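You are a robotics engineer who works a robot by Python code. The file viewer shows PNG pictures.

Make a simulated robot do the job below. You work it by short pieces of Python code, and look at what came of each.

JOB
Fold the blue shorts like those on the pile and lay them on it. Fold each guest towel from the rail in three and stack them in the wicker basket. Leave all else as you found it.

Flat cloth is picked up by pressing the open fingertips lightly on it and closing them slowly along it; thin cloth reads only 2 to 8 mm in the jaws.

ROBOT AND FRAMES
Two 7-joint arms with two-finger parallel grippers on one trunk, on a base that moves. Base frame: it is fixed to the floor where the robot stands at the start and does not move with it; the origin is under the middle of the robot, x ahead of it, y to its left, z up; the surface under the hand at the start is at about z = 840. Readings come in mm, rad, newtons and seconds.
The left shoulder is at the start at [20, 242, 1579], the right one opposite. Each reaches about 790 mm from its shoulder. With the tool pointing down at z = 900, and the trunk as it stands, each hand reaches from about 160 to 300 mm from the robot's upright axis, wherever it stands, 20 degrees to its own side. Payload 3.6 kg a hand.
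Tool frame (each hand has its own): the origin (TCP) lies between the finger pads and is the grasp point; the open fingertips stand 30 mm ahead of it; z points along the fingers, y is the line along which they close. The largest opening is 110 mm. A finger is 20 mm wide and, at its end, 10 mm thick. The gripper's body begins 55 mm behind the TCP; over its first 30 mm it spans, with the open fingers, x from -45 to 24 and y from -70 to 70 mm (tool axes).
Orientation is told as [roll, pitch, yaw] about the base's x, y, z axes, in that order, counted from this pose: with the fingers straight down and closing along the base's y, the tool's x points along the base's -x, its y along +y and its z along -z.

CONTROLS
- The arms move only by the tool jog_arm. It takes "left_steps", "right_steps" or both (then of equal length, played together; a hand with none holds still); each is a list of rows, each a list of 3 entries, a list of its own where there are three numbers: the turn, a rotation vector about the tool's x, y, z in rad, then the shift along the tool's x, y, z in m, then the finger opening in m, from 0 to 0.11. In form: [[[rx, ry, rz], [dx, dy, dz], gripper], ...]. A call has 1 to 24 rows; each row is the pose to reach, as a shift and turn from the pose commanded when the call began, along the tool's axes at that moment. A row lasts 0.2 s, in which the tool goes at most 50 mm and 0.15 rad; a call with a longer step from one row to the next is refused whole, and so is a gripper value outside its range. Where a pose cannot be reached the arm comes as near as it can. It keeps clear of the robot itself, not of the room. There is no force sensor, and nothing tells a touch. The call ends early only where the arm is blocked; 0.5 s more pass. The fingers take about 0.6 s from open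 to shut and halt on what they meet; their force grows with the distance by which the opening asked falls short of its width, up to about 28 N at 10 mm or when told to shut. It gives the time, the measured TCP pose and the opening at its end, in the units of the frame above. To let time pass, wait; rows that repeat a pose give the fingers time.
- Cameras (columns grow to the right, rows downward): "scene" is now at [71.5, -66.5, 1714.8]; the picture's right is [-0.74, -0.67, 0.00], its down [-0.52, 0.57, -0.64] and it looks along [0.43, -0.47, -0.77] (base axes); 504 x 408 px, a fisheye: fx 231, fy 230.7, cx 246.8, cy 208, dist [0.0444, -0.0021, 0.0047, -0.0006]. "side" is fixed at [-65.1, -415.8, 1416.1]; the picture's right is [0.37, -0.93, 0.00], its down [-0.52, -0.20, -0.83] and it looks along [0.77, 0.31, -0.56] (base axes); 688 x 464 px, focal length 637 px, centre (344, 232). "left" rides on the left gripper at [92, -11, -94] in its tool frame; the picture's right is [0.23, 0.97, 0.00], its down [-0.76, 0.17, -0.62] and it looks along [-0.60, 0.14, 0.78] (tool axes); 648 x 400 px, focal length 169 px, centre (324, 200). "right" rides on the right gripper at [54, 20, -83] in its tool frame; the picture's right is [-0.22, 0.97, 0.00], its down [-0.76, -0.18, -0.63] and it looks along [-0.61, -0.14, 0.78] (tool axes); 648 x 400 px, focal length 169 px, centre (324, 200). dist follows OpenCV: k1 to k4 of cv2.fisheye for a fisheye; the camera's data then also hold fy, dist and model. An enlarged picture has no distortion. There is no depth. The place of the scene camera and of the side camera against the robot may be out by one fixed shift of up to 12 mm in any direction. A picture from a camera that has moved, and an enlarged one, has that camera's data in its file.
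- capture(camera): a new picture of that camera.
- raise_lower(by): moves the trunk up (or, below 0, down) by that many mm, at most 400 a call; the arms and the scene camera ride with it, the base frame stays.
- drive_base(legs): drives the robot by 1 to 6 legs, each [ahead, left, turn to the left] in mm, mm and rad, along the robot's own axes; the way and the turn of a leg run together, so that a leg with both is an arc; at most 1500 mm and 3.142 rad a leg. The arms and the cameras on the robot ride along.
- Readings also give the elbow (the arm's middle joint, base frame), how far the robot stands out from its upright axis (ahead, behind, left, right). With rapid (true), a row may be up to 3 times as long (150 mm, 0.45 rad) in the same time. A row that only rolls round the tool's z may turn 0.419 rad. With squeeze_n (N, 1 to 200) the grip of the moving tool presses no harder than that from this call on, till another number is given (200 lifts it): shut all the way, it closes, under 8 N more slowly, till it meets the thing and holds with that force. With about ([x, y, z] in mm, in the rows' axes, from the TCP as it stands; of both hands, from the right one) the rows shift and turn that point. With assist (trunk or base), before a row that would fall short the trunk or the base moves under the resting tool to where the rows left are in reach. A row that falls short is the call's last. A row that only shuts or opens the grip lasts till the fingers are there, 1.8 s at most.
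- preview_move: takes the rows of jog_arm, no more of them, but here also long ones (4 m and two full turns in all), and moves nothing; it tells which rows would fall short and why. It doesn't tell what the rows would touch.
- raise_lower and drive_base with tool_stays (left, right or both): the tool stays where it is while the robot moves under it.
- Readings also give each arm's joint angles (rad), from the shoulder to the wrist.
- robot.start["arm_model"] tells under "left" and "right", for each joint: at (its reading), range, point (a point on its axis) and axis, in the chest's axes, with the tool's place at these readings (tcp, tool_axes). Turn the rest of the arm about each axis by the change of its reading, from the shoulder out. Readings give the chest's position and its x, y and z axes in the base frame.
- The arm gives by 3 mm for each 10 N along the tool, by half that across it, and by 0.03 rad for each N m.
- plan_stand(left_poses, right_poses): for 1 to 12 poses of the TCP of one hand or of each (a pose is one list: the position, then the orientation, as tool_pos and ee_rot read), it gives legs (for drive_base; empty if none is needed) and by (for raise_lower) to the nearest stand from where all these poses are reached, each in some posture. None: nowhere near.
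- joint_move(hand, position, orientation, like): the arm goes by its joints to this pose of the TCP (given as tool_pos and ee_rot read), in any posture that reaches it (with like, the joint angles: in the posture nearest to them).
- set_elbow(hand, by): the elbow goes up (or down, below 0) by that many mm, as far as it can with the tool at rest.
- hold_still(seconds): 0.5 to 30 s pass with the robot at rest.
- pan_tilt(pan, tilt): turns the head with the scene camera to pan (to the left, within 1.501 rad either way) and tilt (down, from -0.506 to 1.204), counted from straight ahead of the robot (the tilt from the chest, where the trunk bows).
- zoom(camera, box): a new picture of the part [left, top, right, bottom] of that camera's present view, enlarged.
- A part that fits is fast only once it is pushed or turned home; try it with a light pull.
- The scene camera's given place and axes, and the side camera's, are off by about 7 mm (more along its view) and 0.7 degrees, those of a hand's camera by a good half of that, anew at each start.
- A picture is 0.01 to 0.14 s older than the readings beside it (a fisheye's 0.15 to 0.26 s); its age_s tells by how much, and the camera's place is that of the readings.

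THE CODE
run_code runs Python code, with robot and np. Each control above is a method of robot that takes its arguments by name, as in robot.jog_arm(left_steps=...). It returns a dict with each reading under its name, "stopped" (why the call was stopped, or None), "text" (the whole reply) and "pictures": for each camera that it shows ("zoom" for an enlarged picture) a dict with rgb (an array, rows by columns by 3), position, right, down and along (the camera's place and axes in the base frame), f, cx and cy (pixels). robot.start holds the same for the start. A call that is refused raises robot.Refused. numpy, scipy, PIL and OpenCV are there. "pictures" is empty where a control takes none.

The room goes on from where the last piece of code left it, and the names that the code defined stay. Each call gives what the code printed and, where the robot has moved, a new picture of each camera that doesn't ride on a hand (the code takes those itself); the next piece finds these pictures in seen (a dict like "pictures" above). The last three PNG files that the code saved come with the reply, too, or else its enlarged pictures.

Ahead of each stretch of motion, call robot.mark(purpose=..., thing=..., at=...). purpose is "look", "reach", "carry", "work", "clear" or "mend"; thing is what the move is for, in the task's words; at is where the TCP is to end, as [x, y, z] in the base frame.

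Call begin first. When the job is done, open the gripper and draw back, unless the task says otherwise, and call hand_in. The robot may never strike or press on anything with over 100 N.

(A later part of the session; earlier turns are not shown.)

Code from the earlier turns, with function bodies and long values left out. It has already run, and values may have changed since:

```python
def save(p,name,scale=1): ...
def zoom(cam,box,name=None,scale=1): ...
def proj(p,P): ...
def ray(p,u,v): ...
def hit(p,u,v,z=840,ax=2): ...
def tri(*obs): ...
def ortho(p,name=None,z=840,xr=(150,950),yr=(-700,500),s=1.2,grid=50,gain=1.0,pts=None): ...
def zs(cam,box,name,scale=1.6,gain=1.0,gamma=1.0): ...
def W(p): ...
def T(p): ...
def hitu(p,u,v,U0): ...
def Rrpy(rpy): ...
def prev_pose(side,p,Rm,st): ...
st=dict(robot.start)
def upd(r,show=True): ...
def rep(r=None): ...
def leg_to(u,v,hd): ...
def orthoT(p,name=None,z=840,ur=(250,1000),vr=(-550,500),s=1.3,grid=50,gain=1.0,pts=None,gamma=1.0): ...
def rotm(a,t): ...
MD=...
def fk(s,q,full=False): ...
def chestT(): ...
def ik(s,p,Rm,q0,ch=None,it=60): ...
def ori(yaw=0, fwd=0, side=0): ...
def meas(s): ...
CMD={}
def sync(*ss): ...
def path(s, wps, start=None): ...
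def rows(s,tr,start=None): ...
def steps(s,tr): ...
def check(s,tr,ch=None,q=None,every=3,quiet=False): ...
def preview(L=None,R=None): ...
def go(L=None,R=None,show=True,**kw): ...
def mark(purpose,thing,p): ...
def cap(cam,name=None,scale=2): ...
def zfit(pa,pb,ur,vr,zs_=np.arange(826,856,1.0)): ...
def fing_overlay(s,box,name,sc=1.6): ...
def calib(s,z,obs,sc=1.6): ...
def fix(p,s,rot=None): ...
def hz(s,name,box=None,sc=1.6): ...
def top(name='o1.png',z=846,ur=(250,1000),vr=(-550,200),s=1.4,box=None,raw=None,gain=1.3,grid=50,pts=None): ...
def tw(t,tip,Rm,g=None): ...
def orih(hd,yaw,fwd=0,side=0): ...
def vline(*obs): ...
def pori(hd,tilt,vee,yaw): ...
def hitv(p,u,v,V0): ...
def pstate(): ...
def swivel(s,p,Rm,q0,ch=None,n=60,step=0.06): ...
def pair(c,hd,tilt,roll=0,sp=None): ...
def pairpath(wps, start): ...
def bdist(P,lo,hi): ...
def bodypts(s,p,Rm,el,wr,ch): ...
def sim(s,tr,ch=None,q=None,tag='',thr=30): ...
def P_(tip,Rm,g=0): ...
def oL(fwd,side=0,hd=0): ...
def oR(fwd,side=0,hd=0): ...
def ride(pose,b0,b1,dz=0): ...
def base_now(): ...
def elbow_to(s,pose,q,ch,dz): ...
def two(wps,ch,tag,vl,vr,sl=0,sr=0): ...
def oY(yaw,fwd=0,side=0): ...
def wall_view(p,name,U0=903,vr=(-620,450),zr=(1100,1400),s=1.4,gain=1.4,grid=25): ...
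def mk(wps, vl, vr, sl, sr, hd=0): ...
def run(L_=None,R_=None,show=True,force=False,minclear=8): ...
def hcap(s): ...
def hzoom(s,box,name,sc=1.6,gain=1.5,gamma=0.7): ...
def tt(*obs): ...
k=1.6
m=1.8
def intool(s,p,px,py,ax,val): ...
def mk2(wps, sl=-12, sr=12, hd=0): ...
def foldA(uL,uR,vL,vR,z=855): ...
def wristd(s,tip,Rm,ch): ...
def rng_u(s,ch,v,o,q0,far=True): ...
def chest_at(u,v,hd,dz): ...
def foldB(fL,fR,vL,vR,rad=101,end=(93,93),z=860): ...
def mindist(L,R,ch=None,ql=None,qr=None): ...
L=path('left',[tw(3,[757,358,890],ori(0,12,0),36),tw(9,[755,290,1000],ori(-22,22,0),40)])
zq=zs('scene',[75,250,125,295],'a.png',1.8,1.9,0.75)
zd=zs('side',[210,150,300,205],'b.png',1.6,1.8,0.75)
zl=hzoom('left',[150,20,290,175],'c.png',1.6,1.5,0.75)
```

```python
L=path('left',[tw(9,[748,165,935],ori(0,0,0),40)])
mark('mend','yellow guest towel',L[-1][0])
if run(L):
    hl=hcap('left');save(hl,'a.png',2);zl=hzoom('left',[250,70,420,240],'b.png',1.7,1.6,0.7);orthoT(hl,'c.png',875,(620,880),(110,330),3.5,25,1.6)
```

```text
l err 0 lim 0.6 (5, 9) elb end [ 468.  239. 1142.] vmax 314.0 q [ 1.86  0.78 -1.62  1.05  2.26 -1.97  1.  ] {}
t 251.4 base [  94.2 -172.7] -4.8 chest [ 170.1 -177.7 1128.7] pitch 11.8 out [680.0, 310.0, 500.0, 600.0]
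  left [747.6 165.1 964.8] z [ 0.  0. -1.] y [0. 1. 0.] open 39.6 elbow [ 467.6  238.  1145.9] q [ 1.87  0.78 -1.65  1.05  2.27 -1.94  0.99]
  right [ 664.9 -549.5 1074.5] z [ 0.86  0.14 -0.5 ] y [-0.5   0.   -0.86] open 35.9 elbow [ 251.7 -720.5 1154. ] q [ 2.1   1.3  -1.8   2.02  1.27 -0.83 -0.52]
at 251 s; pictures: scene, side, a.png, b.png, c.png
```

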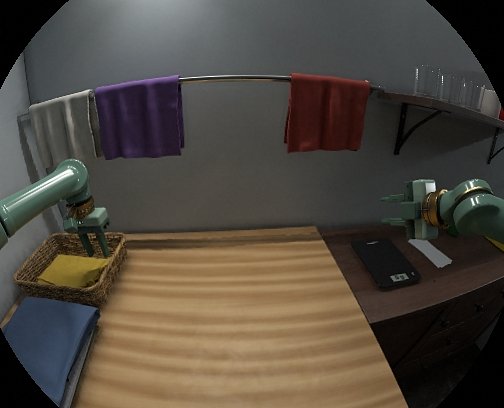

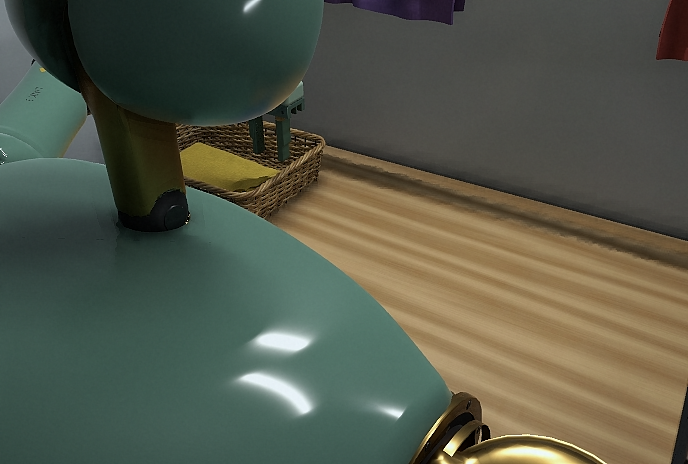

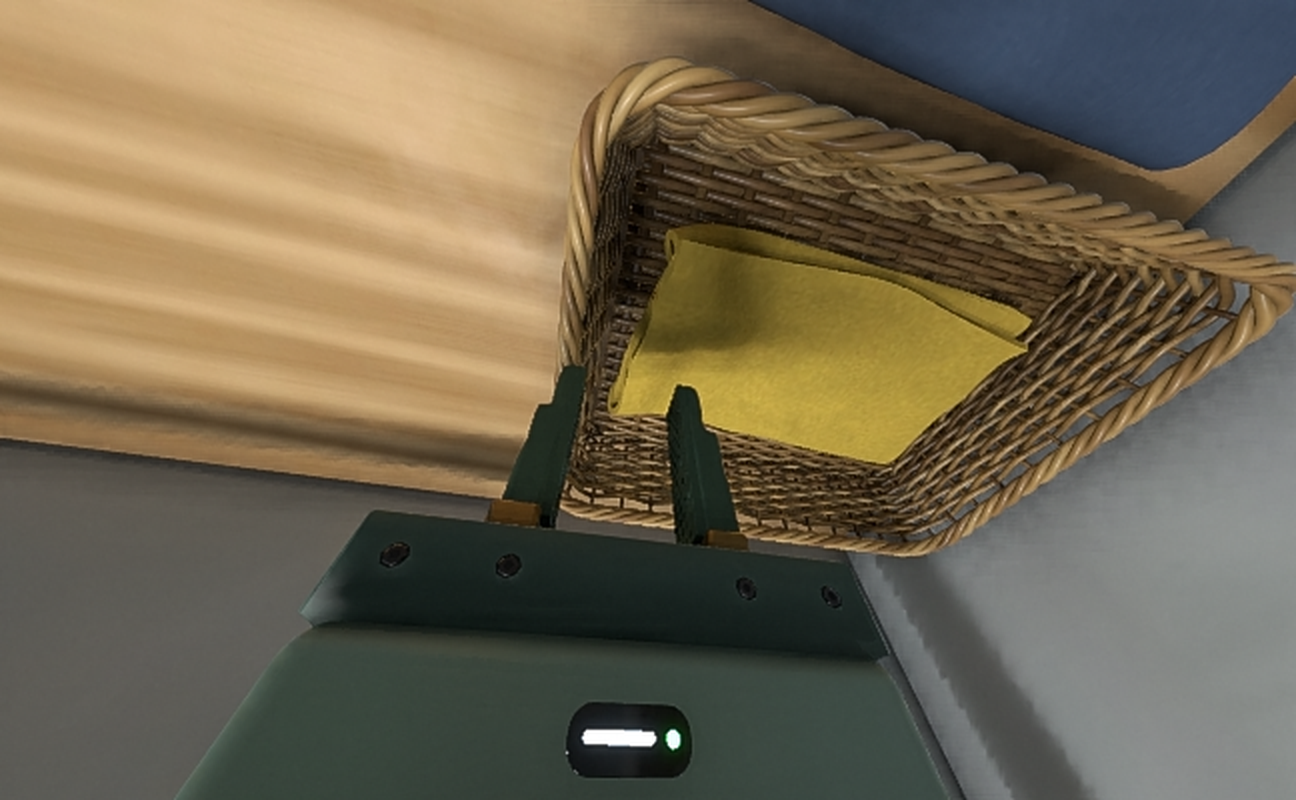

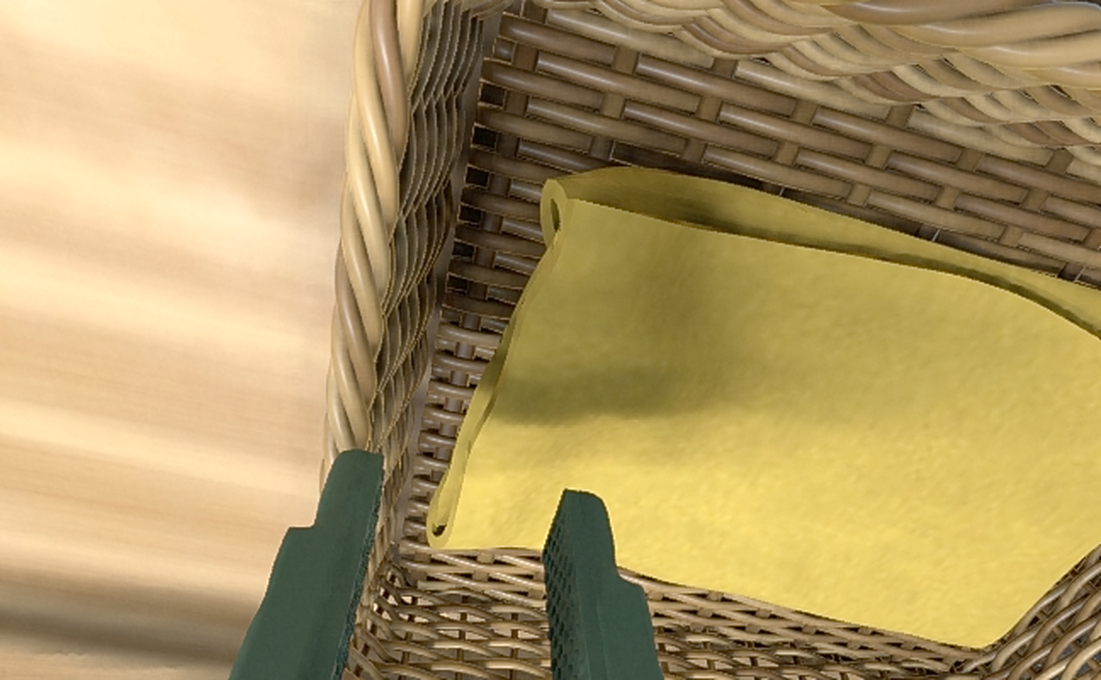

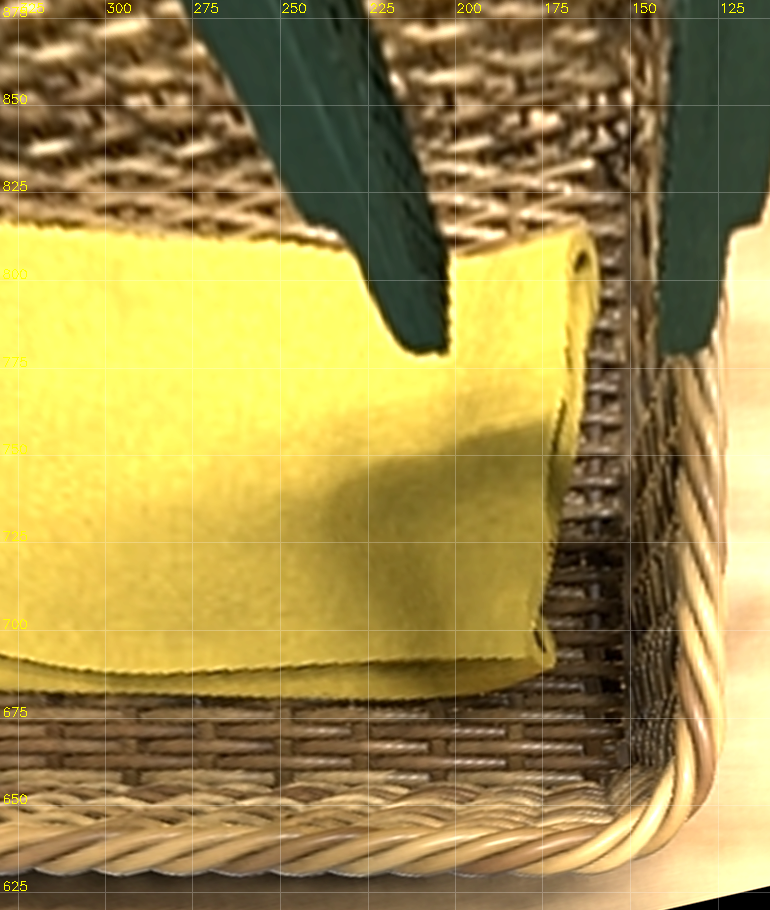

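```python
L=path('left',[tw(4,[739,184,900],ori(0,0,-6),37),tw(7,[738,183,875],ori(0,0,-6),37)])
if run(L):
    print('defl',(meas('left')[0]-CMD['left'][0]).round(1));hz('left','a.png',[225,115,415,245]);zq=zs('scene',[70,235,130,300],'b.png',1.8,1.9,0.75)
```

```text
l err 0 lim 0.59 (5, 3) elb end [ 454.  258. 1114.] vmax 258.0 q [ 1.74  0.85 -1.61  1.05  2.23 -1.77  0.82] {}
t 253.5 base [  94.2 -172.7] -4.8 chest [ 169.9 -177.6 1128.8] pitch 11.8 out [670.0, 310.0, 520.0, 600.0]
  left [738.  186.5 905.4] z [-0.   -0.1  -0.99] y [ 0.    0.99 -0.1 ] open 37.4 elbow [ 452.7  257.9 1113. ] q [ 1.73  0.85 -1.59  1.05  2.23 -1.78  0.82]
  right [ 664.8 -549.5 1074.5] z [ 0.86  0.14 -0.5 ] y [-0.5   0.   -0.86] open 35.9 elbow [ 251.7 -720.5 1154. ] q [ 2.1   1.3  -1.8   2.02  1.27 -0.83 -0.52]
defl [-0.   0.4  0.6]
at 254 s; pictures: scene, side, a.png, b.png
```

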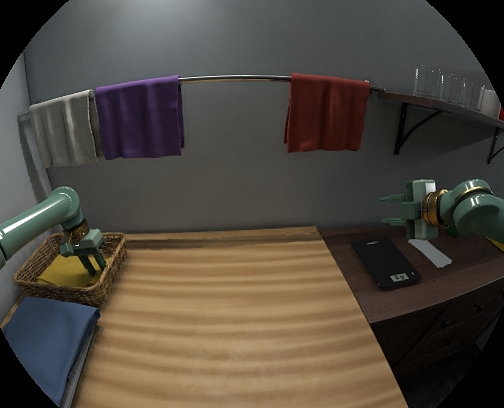

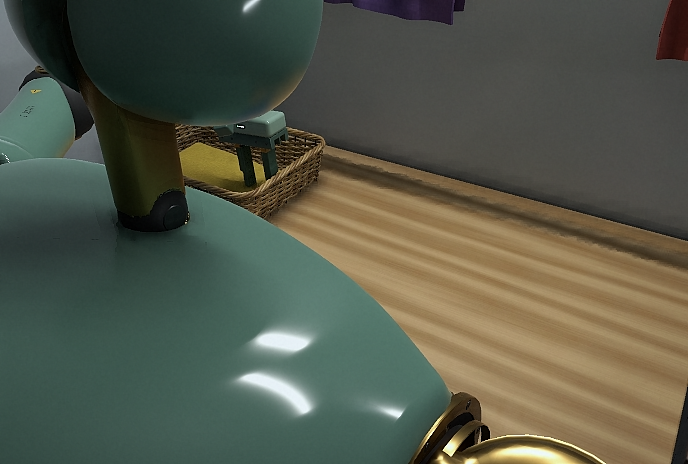

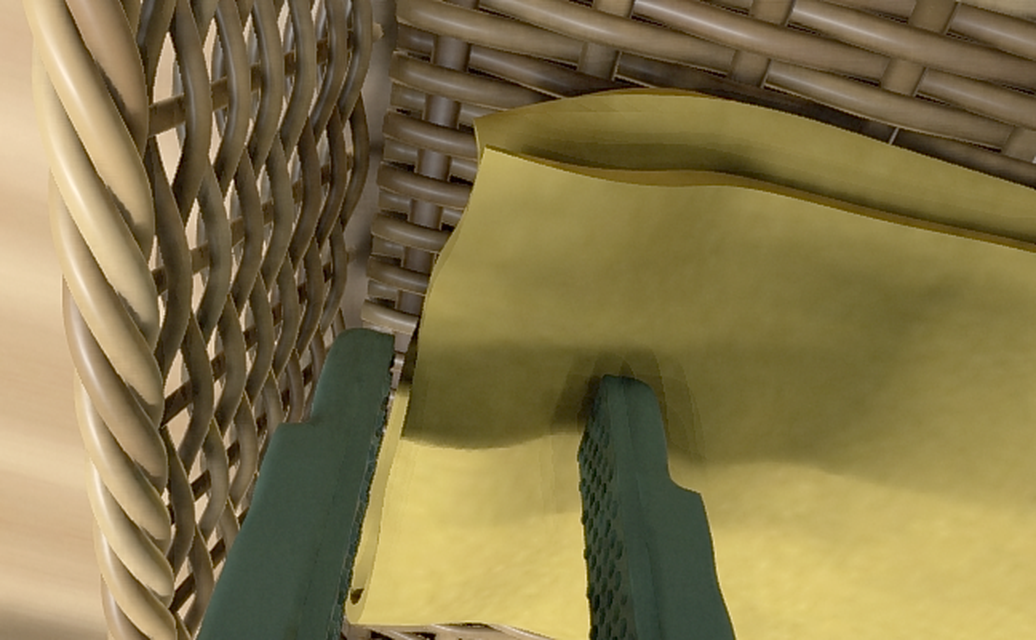

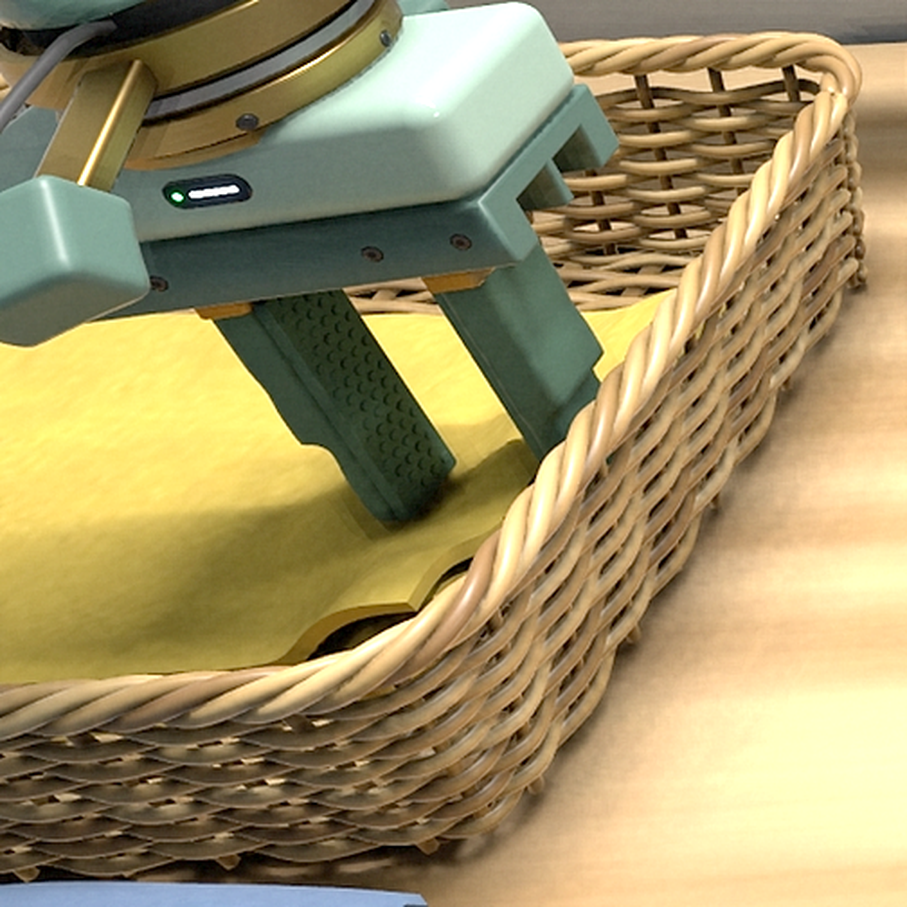

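```python
L=path('left',[tw(2,[738,186,870],ori(0,0,0),32),tw(7,[738,198,872],ori(0,0,4),0)])
if run(L):
    hz('left','a.png',[225,115,415,245])
    if st['left_opening']>3.5:
        L=path('left',[tw(8,[738,212,935],ori(0,0,22),0)])
        if run(L):
            zq=zs('scene',[55,220,130,300],'b.png',1.8,1.9,0.75);hz('left','c.png',[205,95,415,245])
```

```text
l err 0 lim 0.68 (5, 1) elb end [ 458.  252. 1119.] vmax 255.0 q [ 1.77  0.83 -1.67  1.09  2.11 -1.8   0.91] {'br': (22, 'body', 7)}
t 255.4 base [  94.2 -172.7] -4.8 chest [ 170.  -177.8 1128.7] pitch 11.8 out [670.0, 310.0, 520.0, 600.0]
  left [738.1 196.1 901.5] z [ 0.    0.07 -1.  ] y [-0.    1.    0.07] open 6.1 elbow [ 456.5  253.4 1116.9] q [ 1.75  0.83 -1.65  1.1   2.1  -1.81  0.92]
  right [ 664.9 -549.7 1074.4] z [ 0.86  0.14 -0.5 ] y [-0.5   0.   -0.86] open 35.9 elbow [ 251.7 -720.5 1154. ] q [ 2.1   1.3  -1.8   2.02  1.27 -0.83 -0.52]
   l err 0 lim 0.76 (5, 1) elb end [ 469.  235. 1154.] vmax 251.0 q [ 1.92  0.76 -1.79  1.17  2.07 -2.07  1.17] {'br': (25, 'body', 1)}
t 257.2 base [  94.2 -172.7] -4.8 chest [ 170.2 -177.8 1128.4] pitch 11.8 out [670.0, 310.0, 500.0, 600.0]
  left [738.1 201.2 962.8] z [ 0.    0.38 -0.93] y [-0.    0.93  0.38] open 5.8 elbow [ 467.6  236.1 1157. ] q [ 1.94  0.76 -1.81  1.18  2.08 -2.05  1.16]
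  right [ 665.  -549.7 1074.4] z [ 0.86  0.14 -0.5 ] y [-0.5   0.   -0.86] open 35.9 elbow [ 251.7 -720.5 1154. ] q [ 2.1   1.3  -1.8   2.02  1.27 -0.84 -0.52]
at 257 s; pictures: scene, side, a.png, b.png, c.png
```

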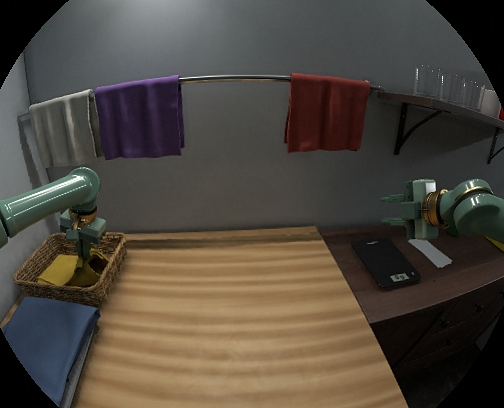

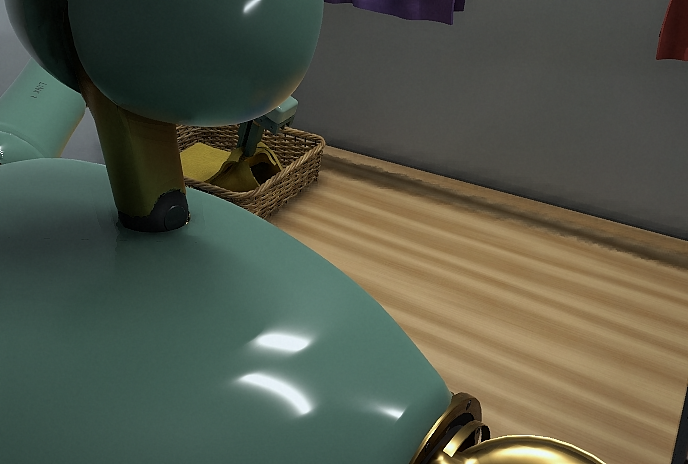

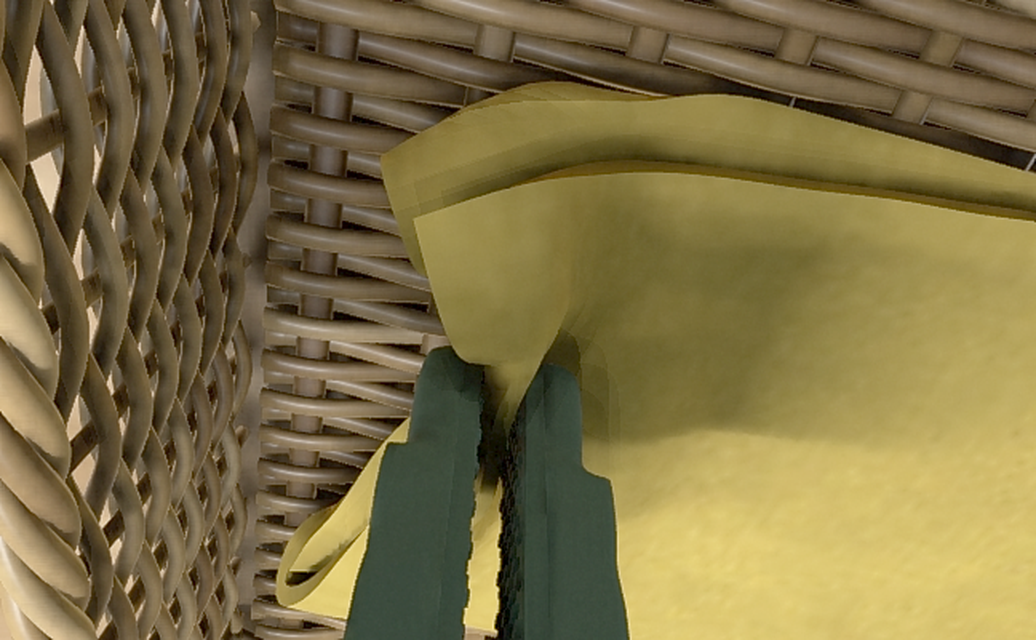

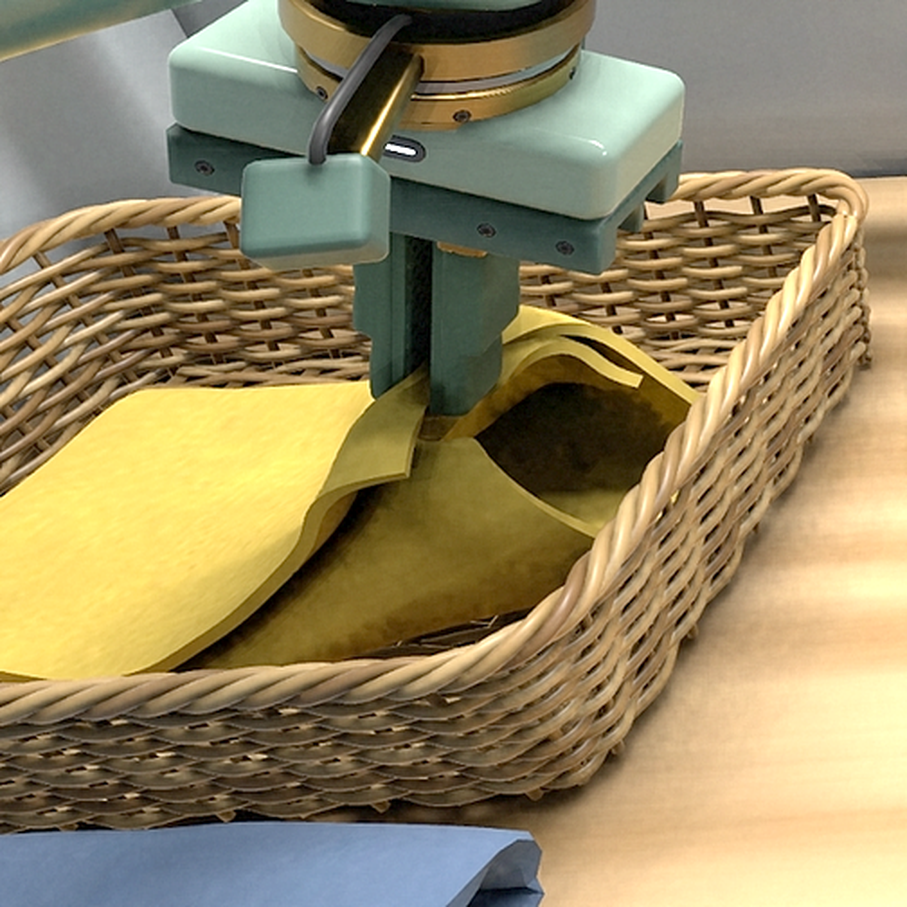

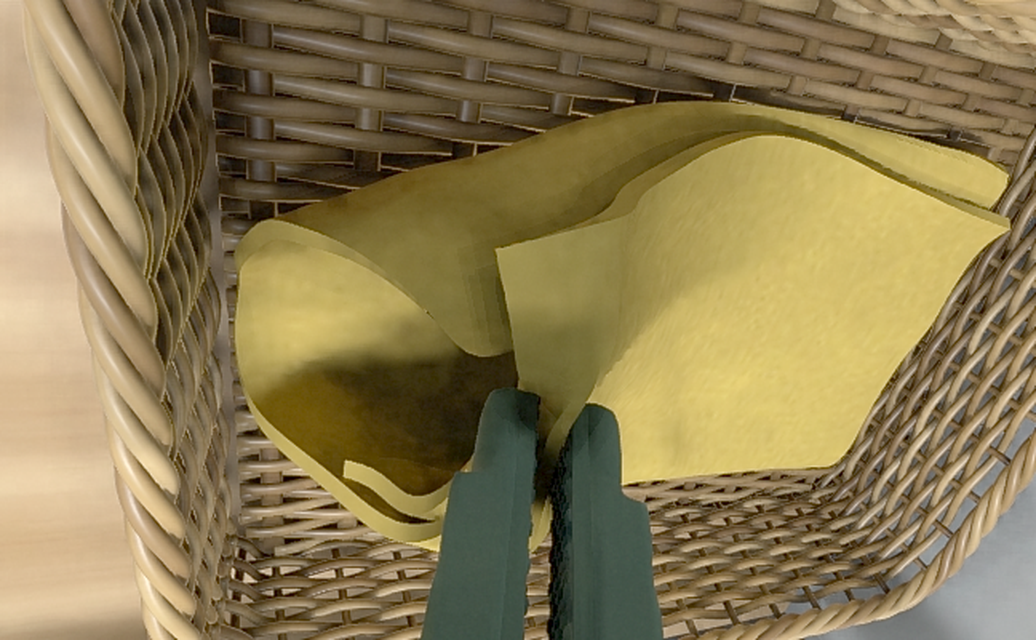

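```python
L=path('left',[tw(6,[739,200,884],ori(0,0,16),0),tw(8,[739,195,885],ori(0,0,16),38),tw(10,[739,192,897],ori(0,0,15),40),tw(14,[742,180,950],ori(-5,4,8),40)])
if run(L):
    hl=hcap('left');zq=zs('scene',[55,220,130,300],'b.png',1.8,1.9,0.75);zl=hzoom('left',[250,70,480,240],'a.png',1.7,1.6,0.7);orthoT(hl,'c.png',860,(600,900),(110,480),2.5,25,1.5)
```

```text
l err 0 lim 0.71 (5, 14) elb end [ 456.  252. 1156.] vmax 252.0 q [ 1.93  0.83 -1.69  1.22  2.15 -1.95  1.01] {'br': (24, 'body', 6)}
t 260.4 base [  94.2 -172.7] -4.8 chest [ 170.2 -177.8 1128.4] pitch 11.8 out [660.0, 310.0, 520.0, 600.0]
  left [739.4 175.4 979.1] z [ 0.07  0.14 -0.99] y [0.08 0.99 0.15] open 39.1 elbow [ 455.6  253.3 1155.1] q [ 1.92  0.83 -1.68  1.22  2.14 -1.96  1.02]
  right [ 665.  -549.7 1074.3] z [ 0.86  0.14 -0.5 ] y [-0.5   0.   -0.86] open 35.9 elbow [ 251.7 -720.5 1154. ] q [ 2.1   1.3  -1.8   2.02  1.27 -0.83 -0.52]
at 260 s; pictures: scene, side, b.png, a.png, c.png
```

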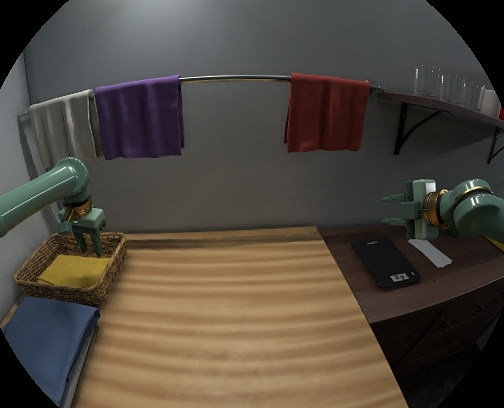

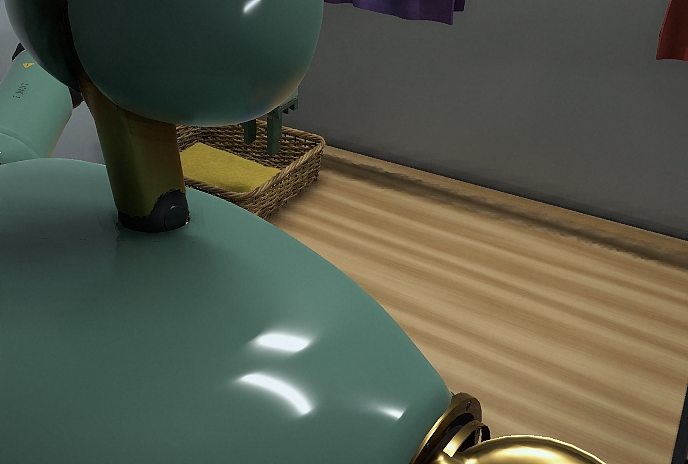

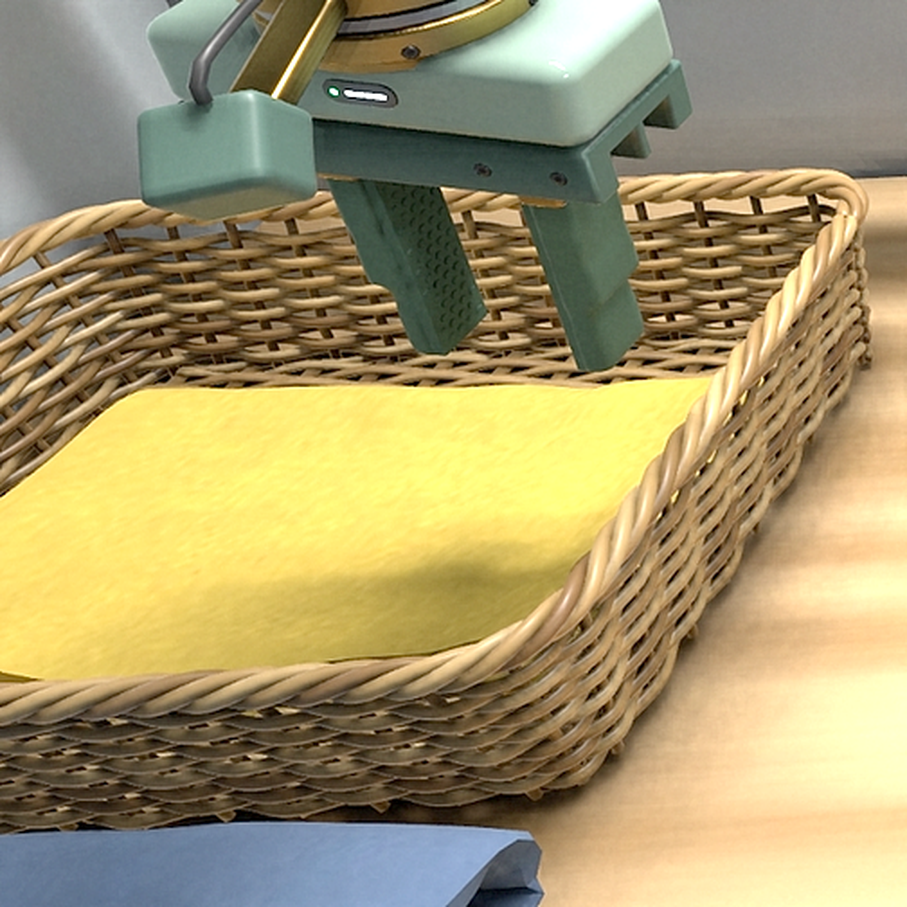

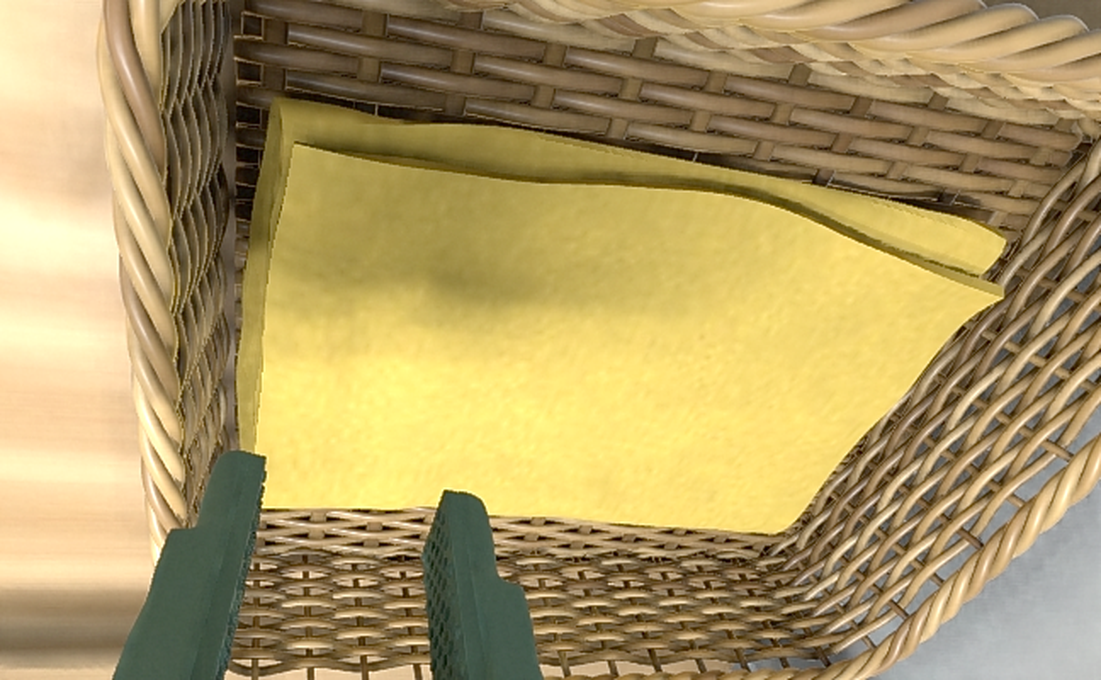

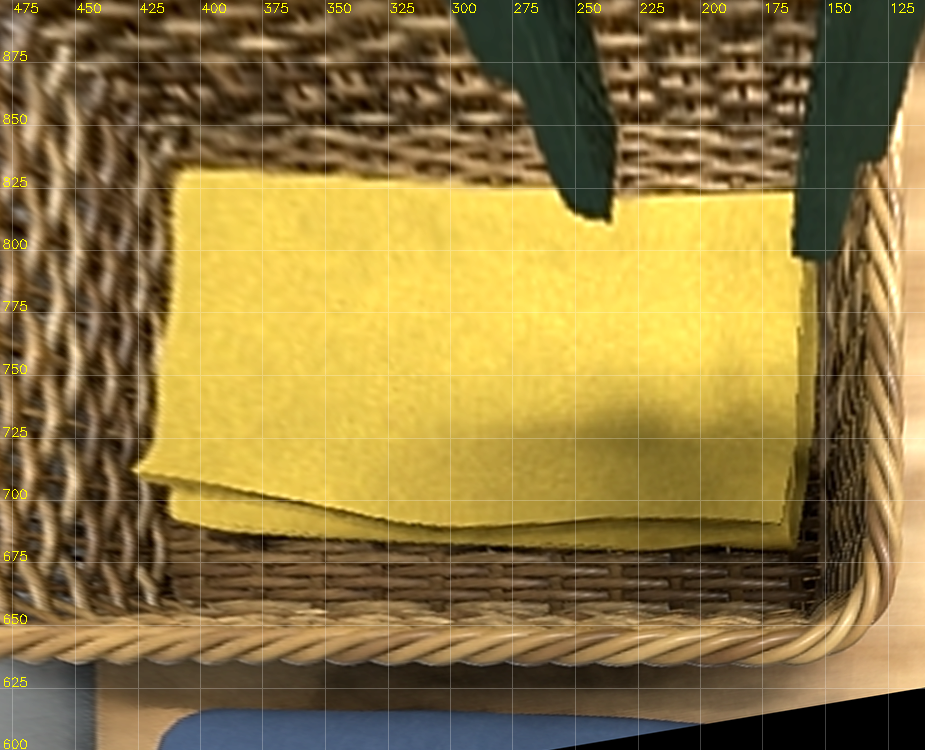

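```python
QG={'left':np.array([1.57,0.03,-1.42,0.65,-1.2,-0.9,1.18]),'right':np.array([1.78,0.38,-1.94,0.93,-0.74,-1.13,1.38])}
QF={'left':np.array([1.61,0.04,-1.34,0.53,1.94,-1.93,-0.39]),'right':np.array([1.77,0.08,-1.87,0.73,2.31,-1.67,-0.52])}
def wd(s,tip,Rm,ch):
    # shoulder-to-wrist distance for a pose
    m=MD[s];c,Rc=ch;sh=c+Rc@m['pt'][1];p=np.array(tip,float)-30*Rm[:,2]
    off=m['Rt'].T@(m['pt'][5]-m['tcp']);return np.linalg.norm(p+Rm[:,2]*off[2]-sh)
print(MD['left']['Rt'].T@(MD['left']['pt'][5]-MD['left']['tcp']))
ch=chest_at(95.8,-171.9,1.9,-450)
print('yellow ref',wd('left',[918,-113,1163],oL(127,-12),ch),wd('left',[920,-113,1163],oL(133,-12),ch),wd('right',[927,-321,1165],oR(127,12),ch),'near R',wd('right',[492,-302,974],oR(8,12),ch))
for b in [(92,-120,5),(92,-120,3),(92,-90,3),(92,-60,2),(92,-60,0),(92,-30,0),(92,-30,1.5)]:
    ch=chest_at(*b,-450);vc=b[1]+np.tan(np.radians(b[2]))*550
    for vc2 in (min(vc,-75),):
        print(b,'grip',round(wd('left',[920,147,1165],oL(127,-12),ch)),round(wd('right',[922,-50,1165],oR(127,12),ch)),'| vc',round(vc2),
          'far',round(wd('left',[745,vc2+107,840],oL(-2.5,0),ch)),round(wd('right',[745,vc2-107,840],oR(-2.5,0),ch)),'near',round(wd('left',[480,vc2+107,974],oL(8,-12),ch)),round(wd('right',[480,vc2-107,974],oR(8,12),ch)),
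          'packet',round(wd('left',[550,vc2-105,846],ori(0,0,10),ch)),'basket',round(wd('left',[750,380,1100],ori(0,0,35),ch)))
```

```text
[-7.760000e-03 -8.120000e-02 -1.900056e+02]
yellow ref 588.2340356263927 606.8885128990219 565.6131097089333 near R 278.17264554273476
(92, -120, 5) grip 593 607 | vc -75 far 601 577 near 296 280 packet 522 basket 618
(92, -120, 3) grip 585 616 | vc -91 far 595 581 near 291 282 packet 525 basket 610
(92, -90, 3) grip 582 604 | vc -75 far 598 578 near 294 277 packet 535 basket 605
(92, -60, 2) grip 577 598 | vc -75 far 600 575 near 299 272 packet 552 basket 597
(92, -60, 0) grip 569 607 | vc -75 far 591 584 near 290 281 packet 544 basket 589
(92, -30, 0) grip 569 597 | vc -75 far 599 579 near 302 274 packet 567 basket 586
(92, -30, 1.5) grip 575 590 | vc -75 far 606 572 near 309 268 packet 573 basket 592
at 260 s; pictures: none, as the robot has not moved
```

```python
b0=base_now();b1=(90,-75,2);ch1=chest_at(*b1,-450)
SL=list(CMD['left']);SR=ride(CMD['right'],b0,b1)
ql=ik('left',*SL[:2],st['left_joint angles'],ch1)[0];qr=np.array(st['right_joint angles'])
print(SR[0].round())
def reach_purple(SL=None,SR=None):
    L=path('left',[tw(8,[755,165,1030],ori(-55,42,0),42),tw(16,[800,152,1095],ori(-88,88,-8),44),tw(24,[862,147,1122],oL(122,-12),44)],SL)
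    R=path('right',[tw(12,[790,-190,1095],oR(92,14),42),tw(24,[862,-50,1122],oR(122,18),44)],SR)
    return L,R
L,R=reach_purple(SL,SR)
ql=sim('left',L,ch1,ql);qr=sim('right',R,ch1,qr);print(mindist(L,R,ch1,ql*0+ik('left',*SL[:2],st['left_joint angles'],ch1)[0],np.array(st['right_joint angles'])))
for s,tr,q,o,v,sd in (('left',L,ql,oL,147,-12),('right',R,qr,oR,-50,18)):
    t2=path(s,[tw(6,[908,v,1168],o(131,sd),44),tw(11,[919,v,1161],o(127,sd),0)],list(tr[-1]));sim(s,t2,ch1,q,'grip')
zp=zs('scene',[80,60,200,175],'a.png',1.8,1.6,0.8)
print(leg_to(*b1))
```

```text
[ 701. -381. 1075.]
   l err 0 lim 0.61 (4, 13) elb end [ 425.  330. 1022.] vmax 399.0 q [ 1.36  0.59 -1.24  1.27 -1.23 -0.75  1.04] {'wall': (17, 'upper', 14), 'bn': (25, 'fore', 24)}
   r err 0 lim 0.44 (4, 5) elb end [ 500. -334. 1066.] vmax -334.0 q [ 1.6   0.19 -1.65  1.11 -0.73 -1.07  0.89] {}
(116, 24, 'box', 'box')
  grip l err 0 lim 0.69 (4, 8) elb end [ 468.  263. 1057.] vmax 324.0 q [ 1.53  0.36 -1.33  0.76 -1.52 -0.81  1.5 ] {}
  grip r err 0 lim 0.28 (2, 9) elb end [ 496. -244. 1083.] vmax -235.0 q [ 1.66 -0.1  -1.74  0.42 -1.03 -0.93  1.35] {}
[-6.6324078947716965, 97.59618733195431, 0.11897297072642246]
at 260 s; pictures: a.png
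```

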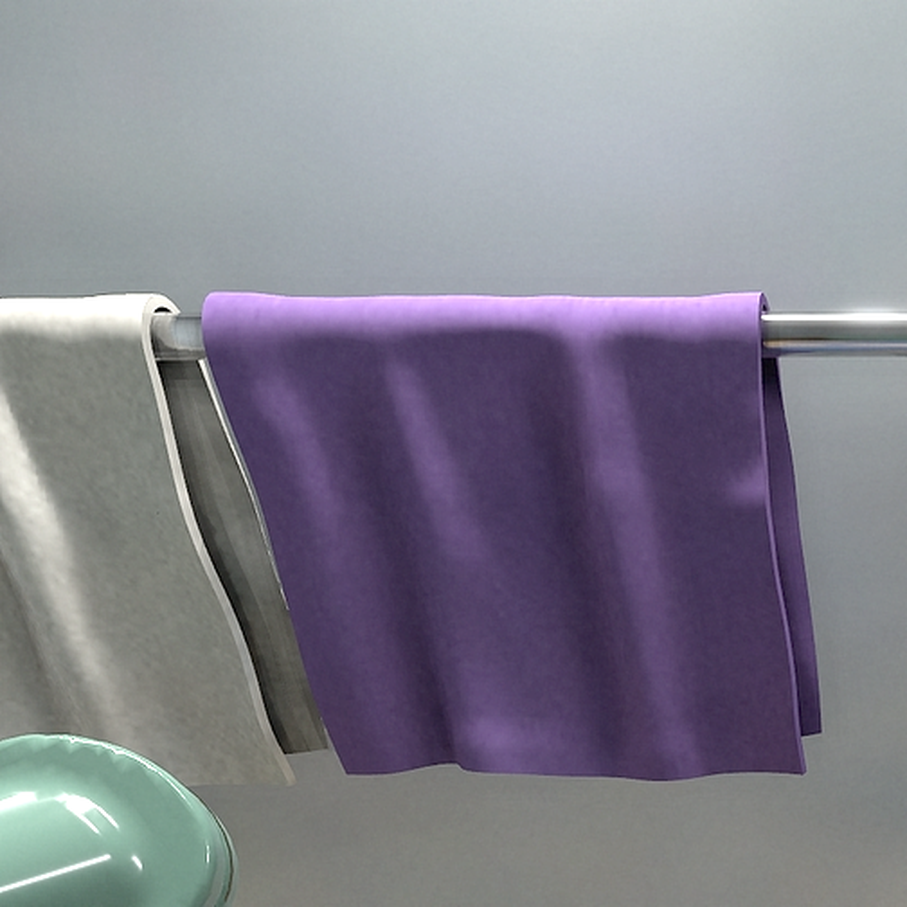

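```python
mark('reach','purple guest towel',[880,147,1145])
r=upd(robot.drive_base(legs=[leg_to(*b1)],tool_stays='left'));sync()
def reach_purple(SL=None,SR=None):
    L=path('left',[tw(8,[795,163,1030],ori(-55,42,0),42),tw(16,[846,151,1092],ori(-88,88,-8),44),tw(24,[862,147,1122],oL(122,-12),44)],SL)
    R=path('right',[tw(12,[790,-190,1095],oR(92,14),42),tw(24,[862,-50,1122],oR(122,18),44)],SR)
    return L,R
L,R=reach_purple()
sim('left',L);sim('right',R);print(mindist(L,R),steps('left',L),steps('right',R))
```

```text
t 263.1 base [ 92.1 -77. ] 2.1 chest [ 166.2  -73.9 1128.2] pitch 11.9 out [700.0, 300.0, 410.0, 600.0]
  left [739.8 172.2 978.9] z [ 0.07  0.14 -0.99] y [0.07 0.99 0.15] open 39.1 elbow [ 467.9  277.6 1161.9] q [ 1.92  0.41 -1.7   1.03  2.19 -1.94  1.12]
  right [ 701.4 -384.9 1074.5] z [ 0.83  0.24 -0.5 ] y [-0.5  -0.06 -0.86] open 35.9 elbow [ 311.6 -604.1 1154.1] q [ 2.1   1.3  -1.8   2.02  1.27 -0.84 -0.52]
   l err 0 lim 0.72 (5, 1) elb end [ 423.  326. 1010.] vmax 374.0 q [ 1.31  0.58 -1.14  1.28 -1.3  -0.69  1.01] {'bn': (25, 'fore', 24)}
   r err 0 lim 0.44 (4, 6) elb end [ 501. -335. 1067.] vmax -335.0 q [ 1.6   0.19 -1.65  1.11 -0.72 -1.07  0.89] {}
(116, 24, 'box', 'box') (np.float64(12.2), np.float64(0.16)) (np.float64(19.6), np.float64(0.056))
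at 263 s; pictures: scene, side
```

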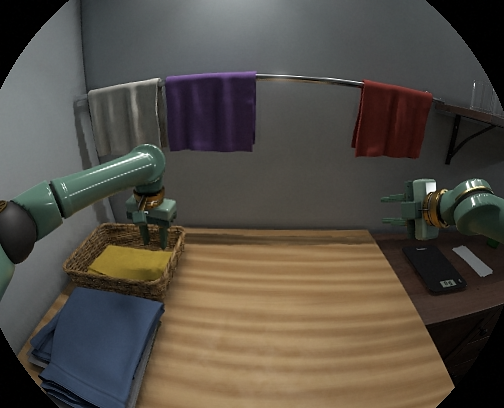

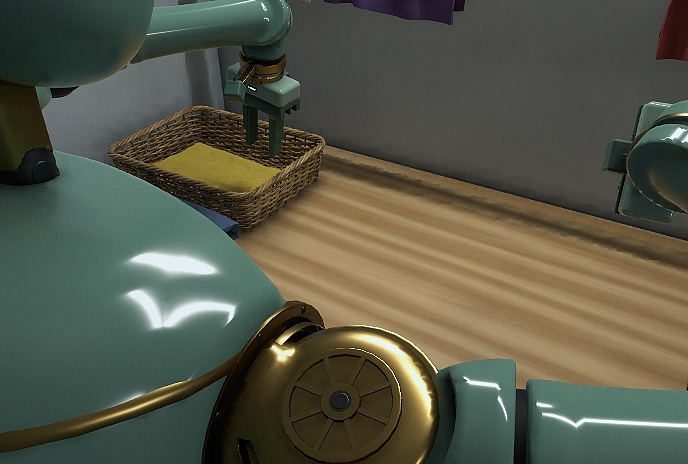

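```python
L=path('left',[tw(9,[795,163,1030],ori(-52,42,0),42),tw(17,[846,151,1092],ori(-84,86,-8),44),tw(24,[862,147,1122],oL(122,-12),44)])
R=path('right',[tw(12,[790,-190,1095],oR(92,14),42),tw(24,[862,-50,1122],oR(122,18),44)])
if run(L,R):
    zl=hzoom('left',[270,75,440,235],'a.png',1.6,2.2,0.6)
    zr=hzoom('right',[250,50,410,245],'b.png',1.6,2.2,0.6)
    zy=zs('scene',[150,60,280,200],'c.png',1.8,1.6,0.75)
```

```text
l err 0 lim 0.71 (5, 1) elb end [ 422.  326. 1009.] vmax 374.0 q [ 1.3   0.58 -1.13  1.28 -1.31 -0.69  1.01] {'bn': (25, 'fore', 24)}
   r err 0 lim 0.44 (4, 6) elb end [ 501. -335. 1067.] vmax -335.0 q [ 1.6   0.19 -1.65  1.11 -0.72 -1.07  0.89] {}
t 268.5 base [ 92.1 -77.2] 2.1 chest [ 166.4  -74.1 1128.2] pitch 11.9 out [800.0, 300.0, 470.0, 340.0]
  left [ 837.2  152.9 1107.1] z [ 0.83 -0.21  0.52] y [-0.53 -0.    0.85] open 43.6 elbow [ 421.4  324.8 1005.9] q [ 1.29  0.58 -1.1   1.29 -1.33 -0.66  1.  ]
  right [ 837.6  -59.6 1106.4] z [0.81 0.31 0.5 ] y [ 0.53  0.   -0.85] open 43.9 elbow [ 500.1 -336.5 1063.1] q [ 1.58  0.19 -1.63  1.12 -0.73 -1.06  0.87]
at 269 s; pictures: scene, side, a.png, b.png, c.png
```

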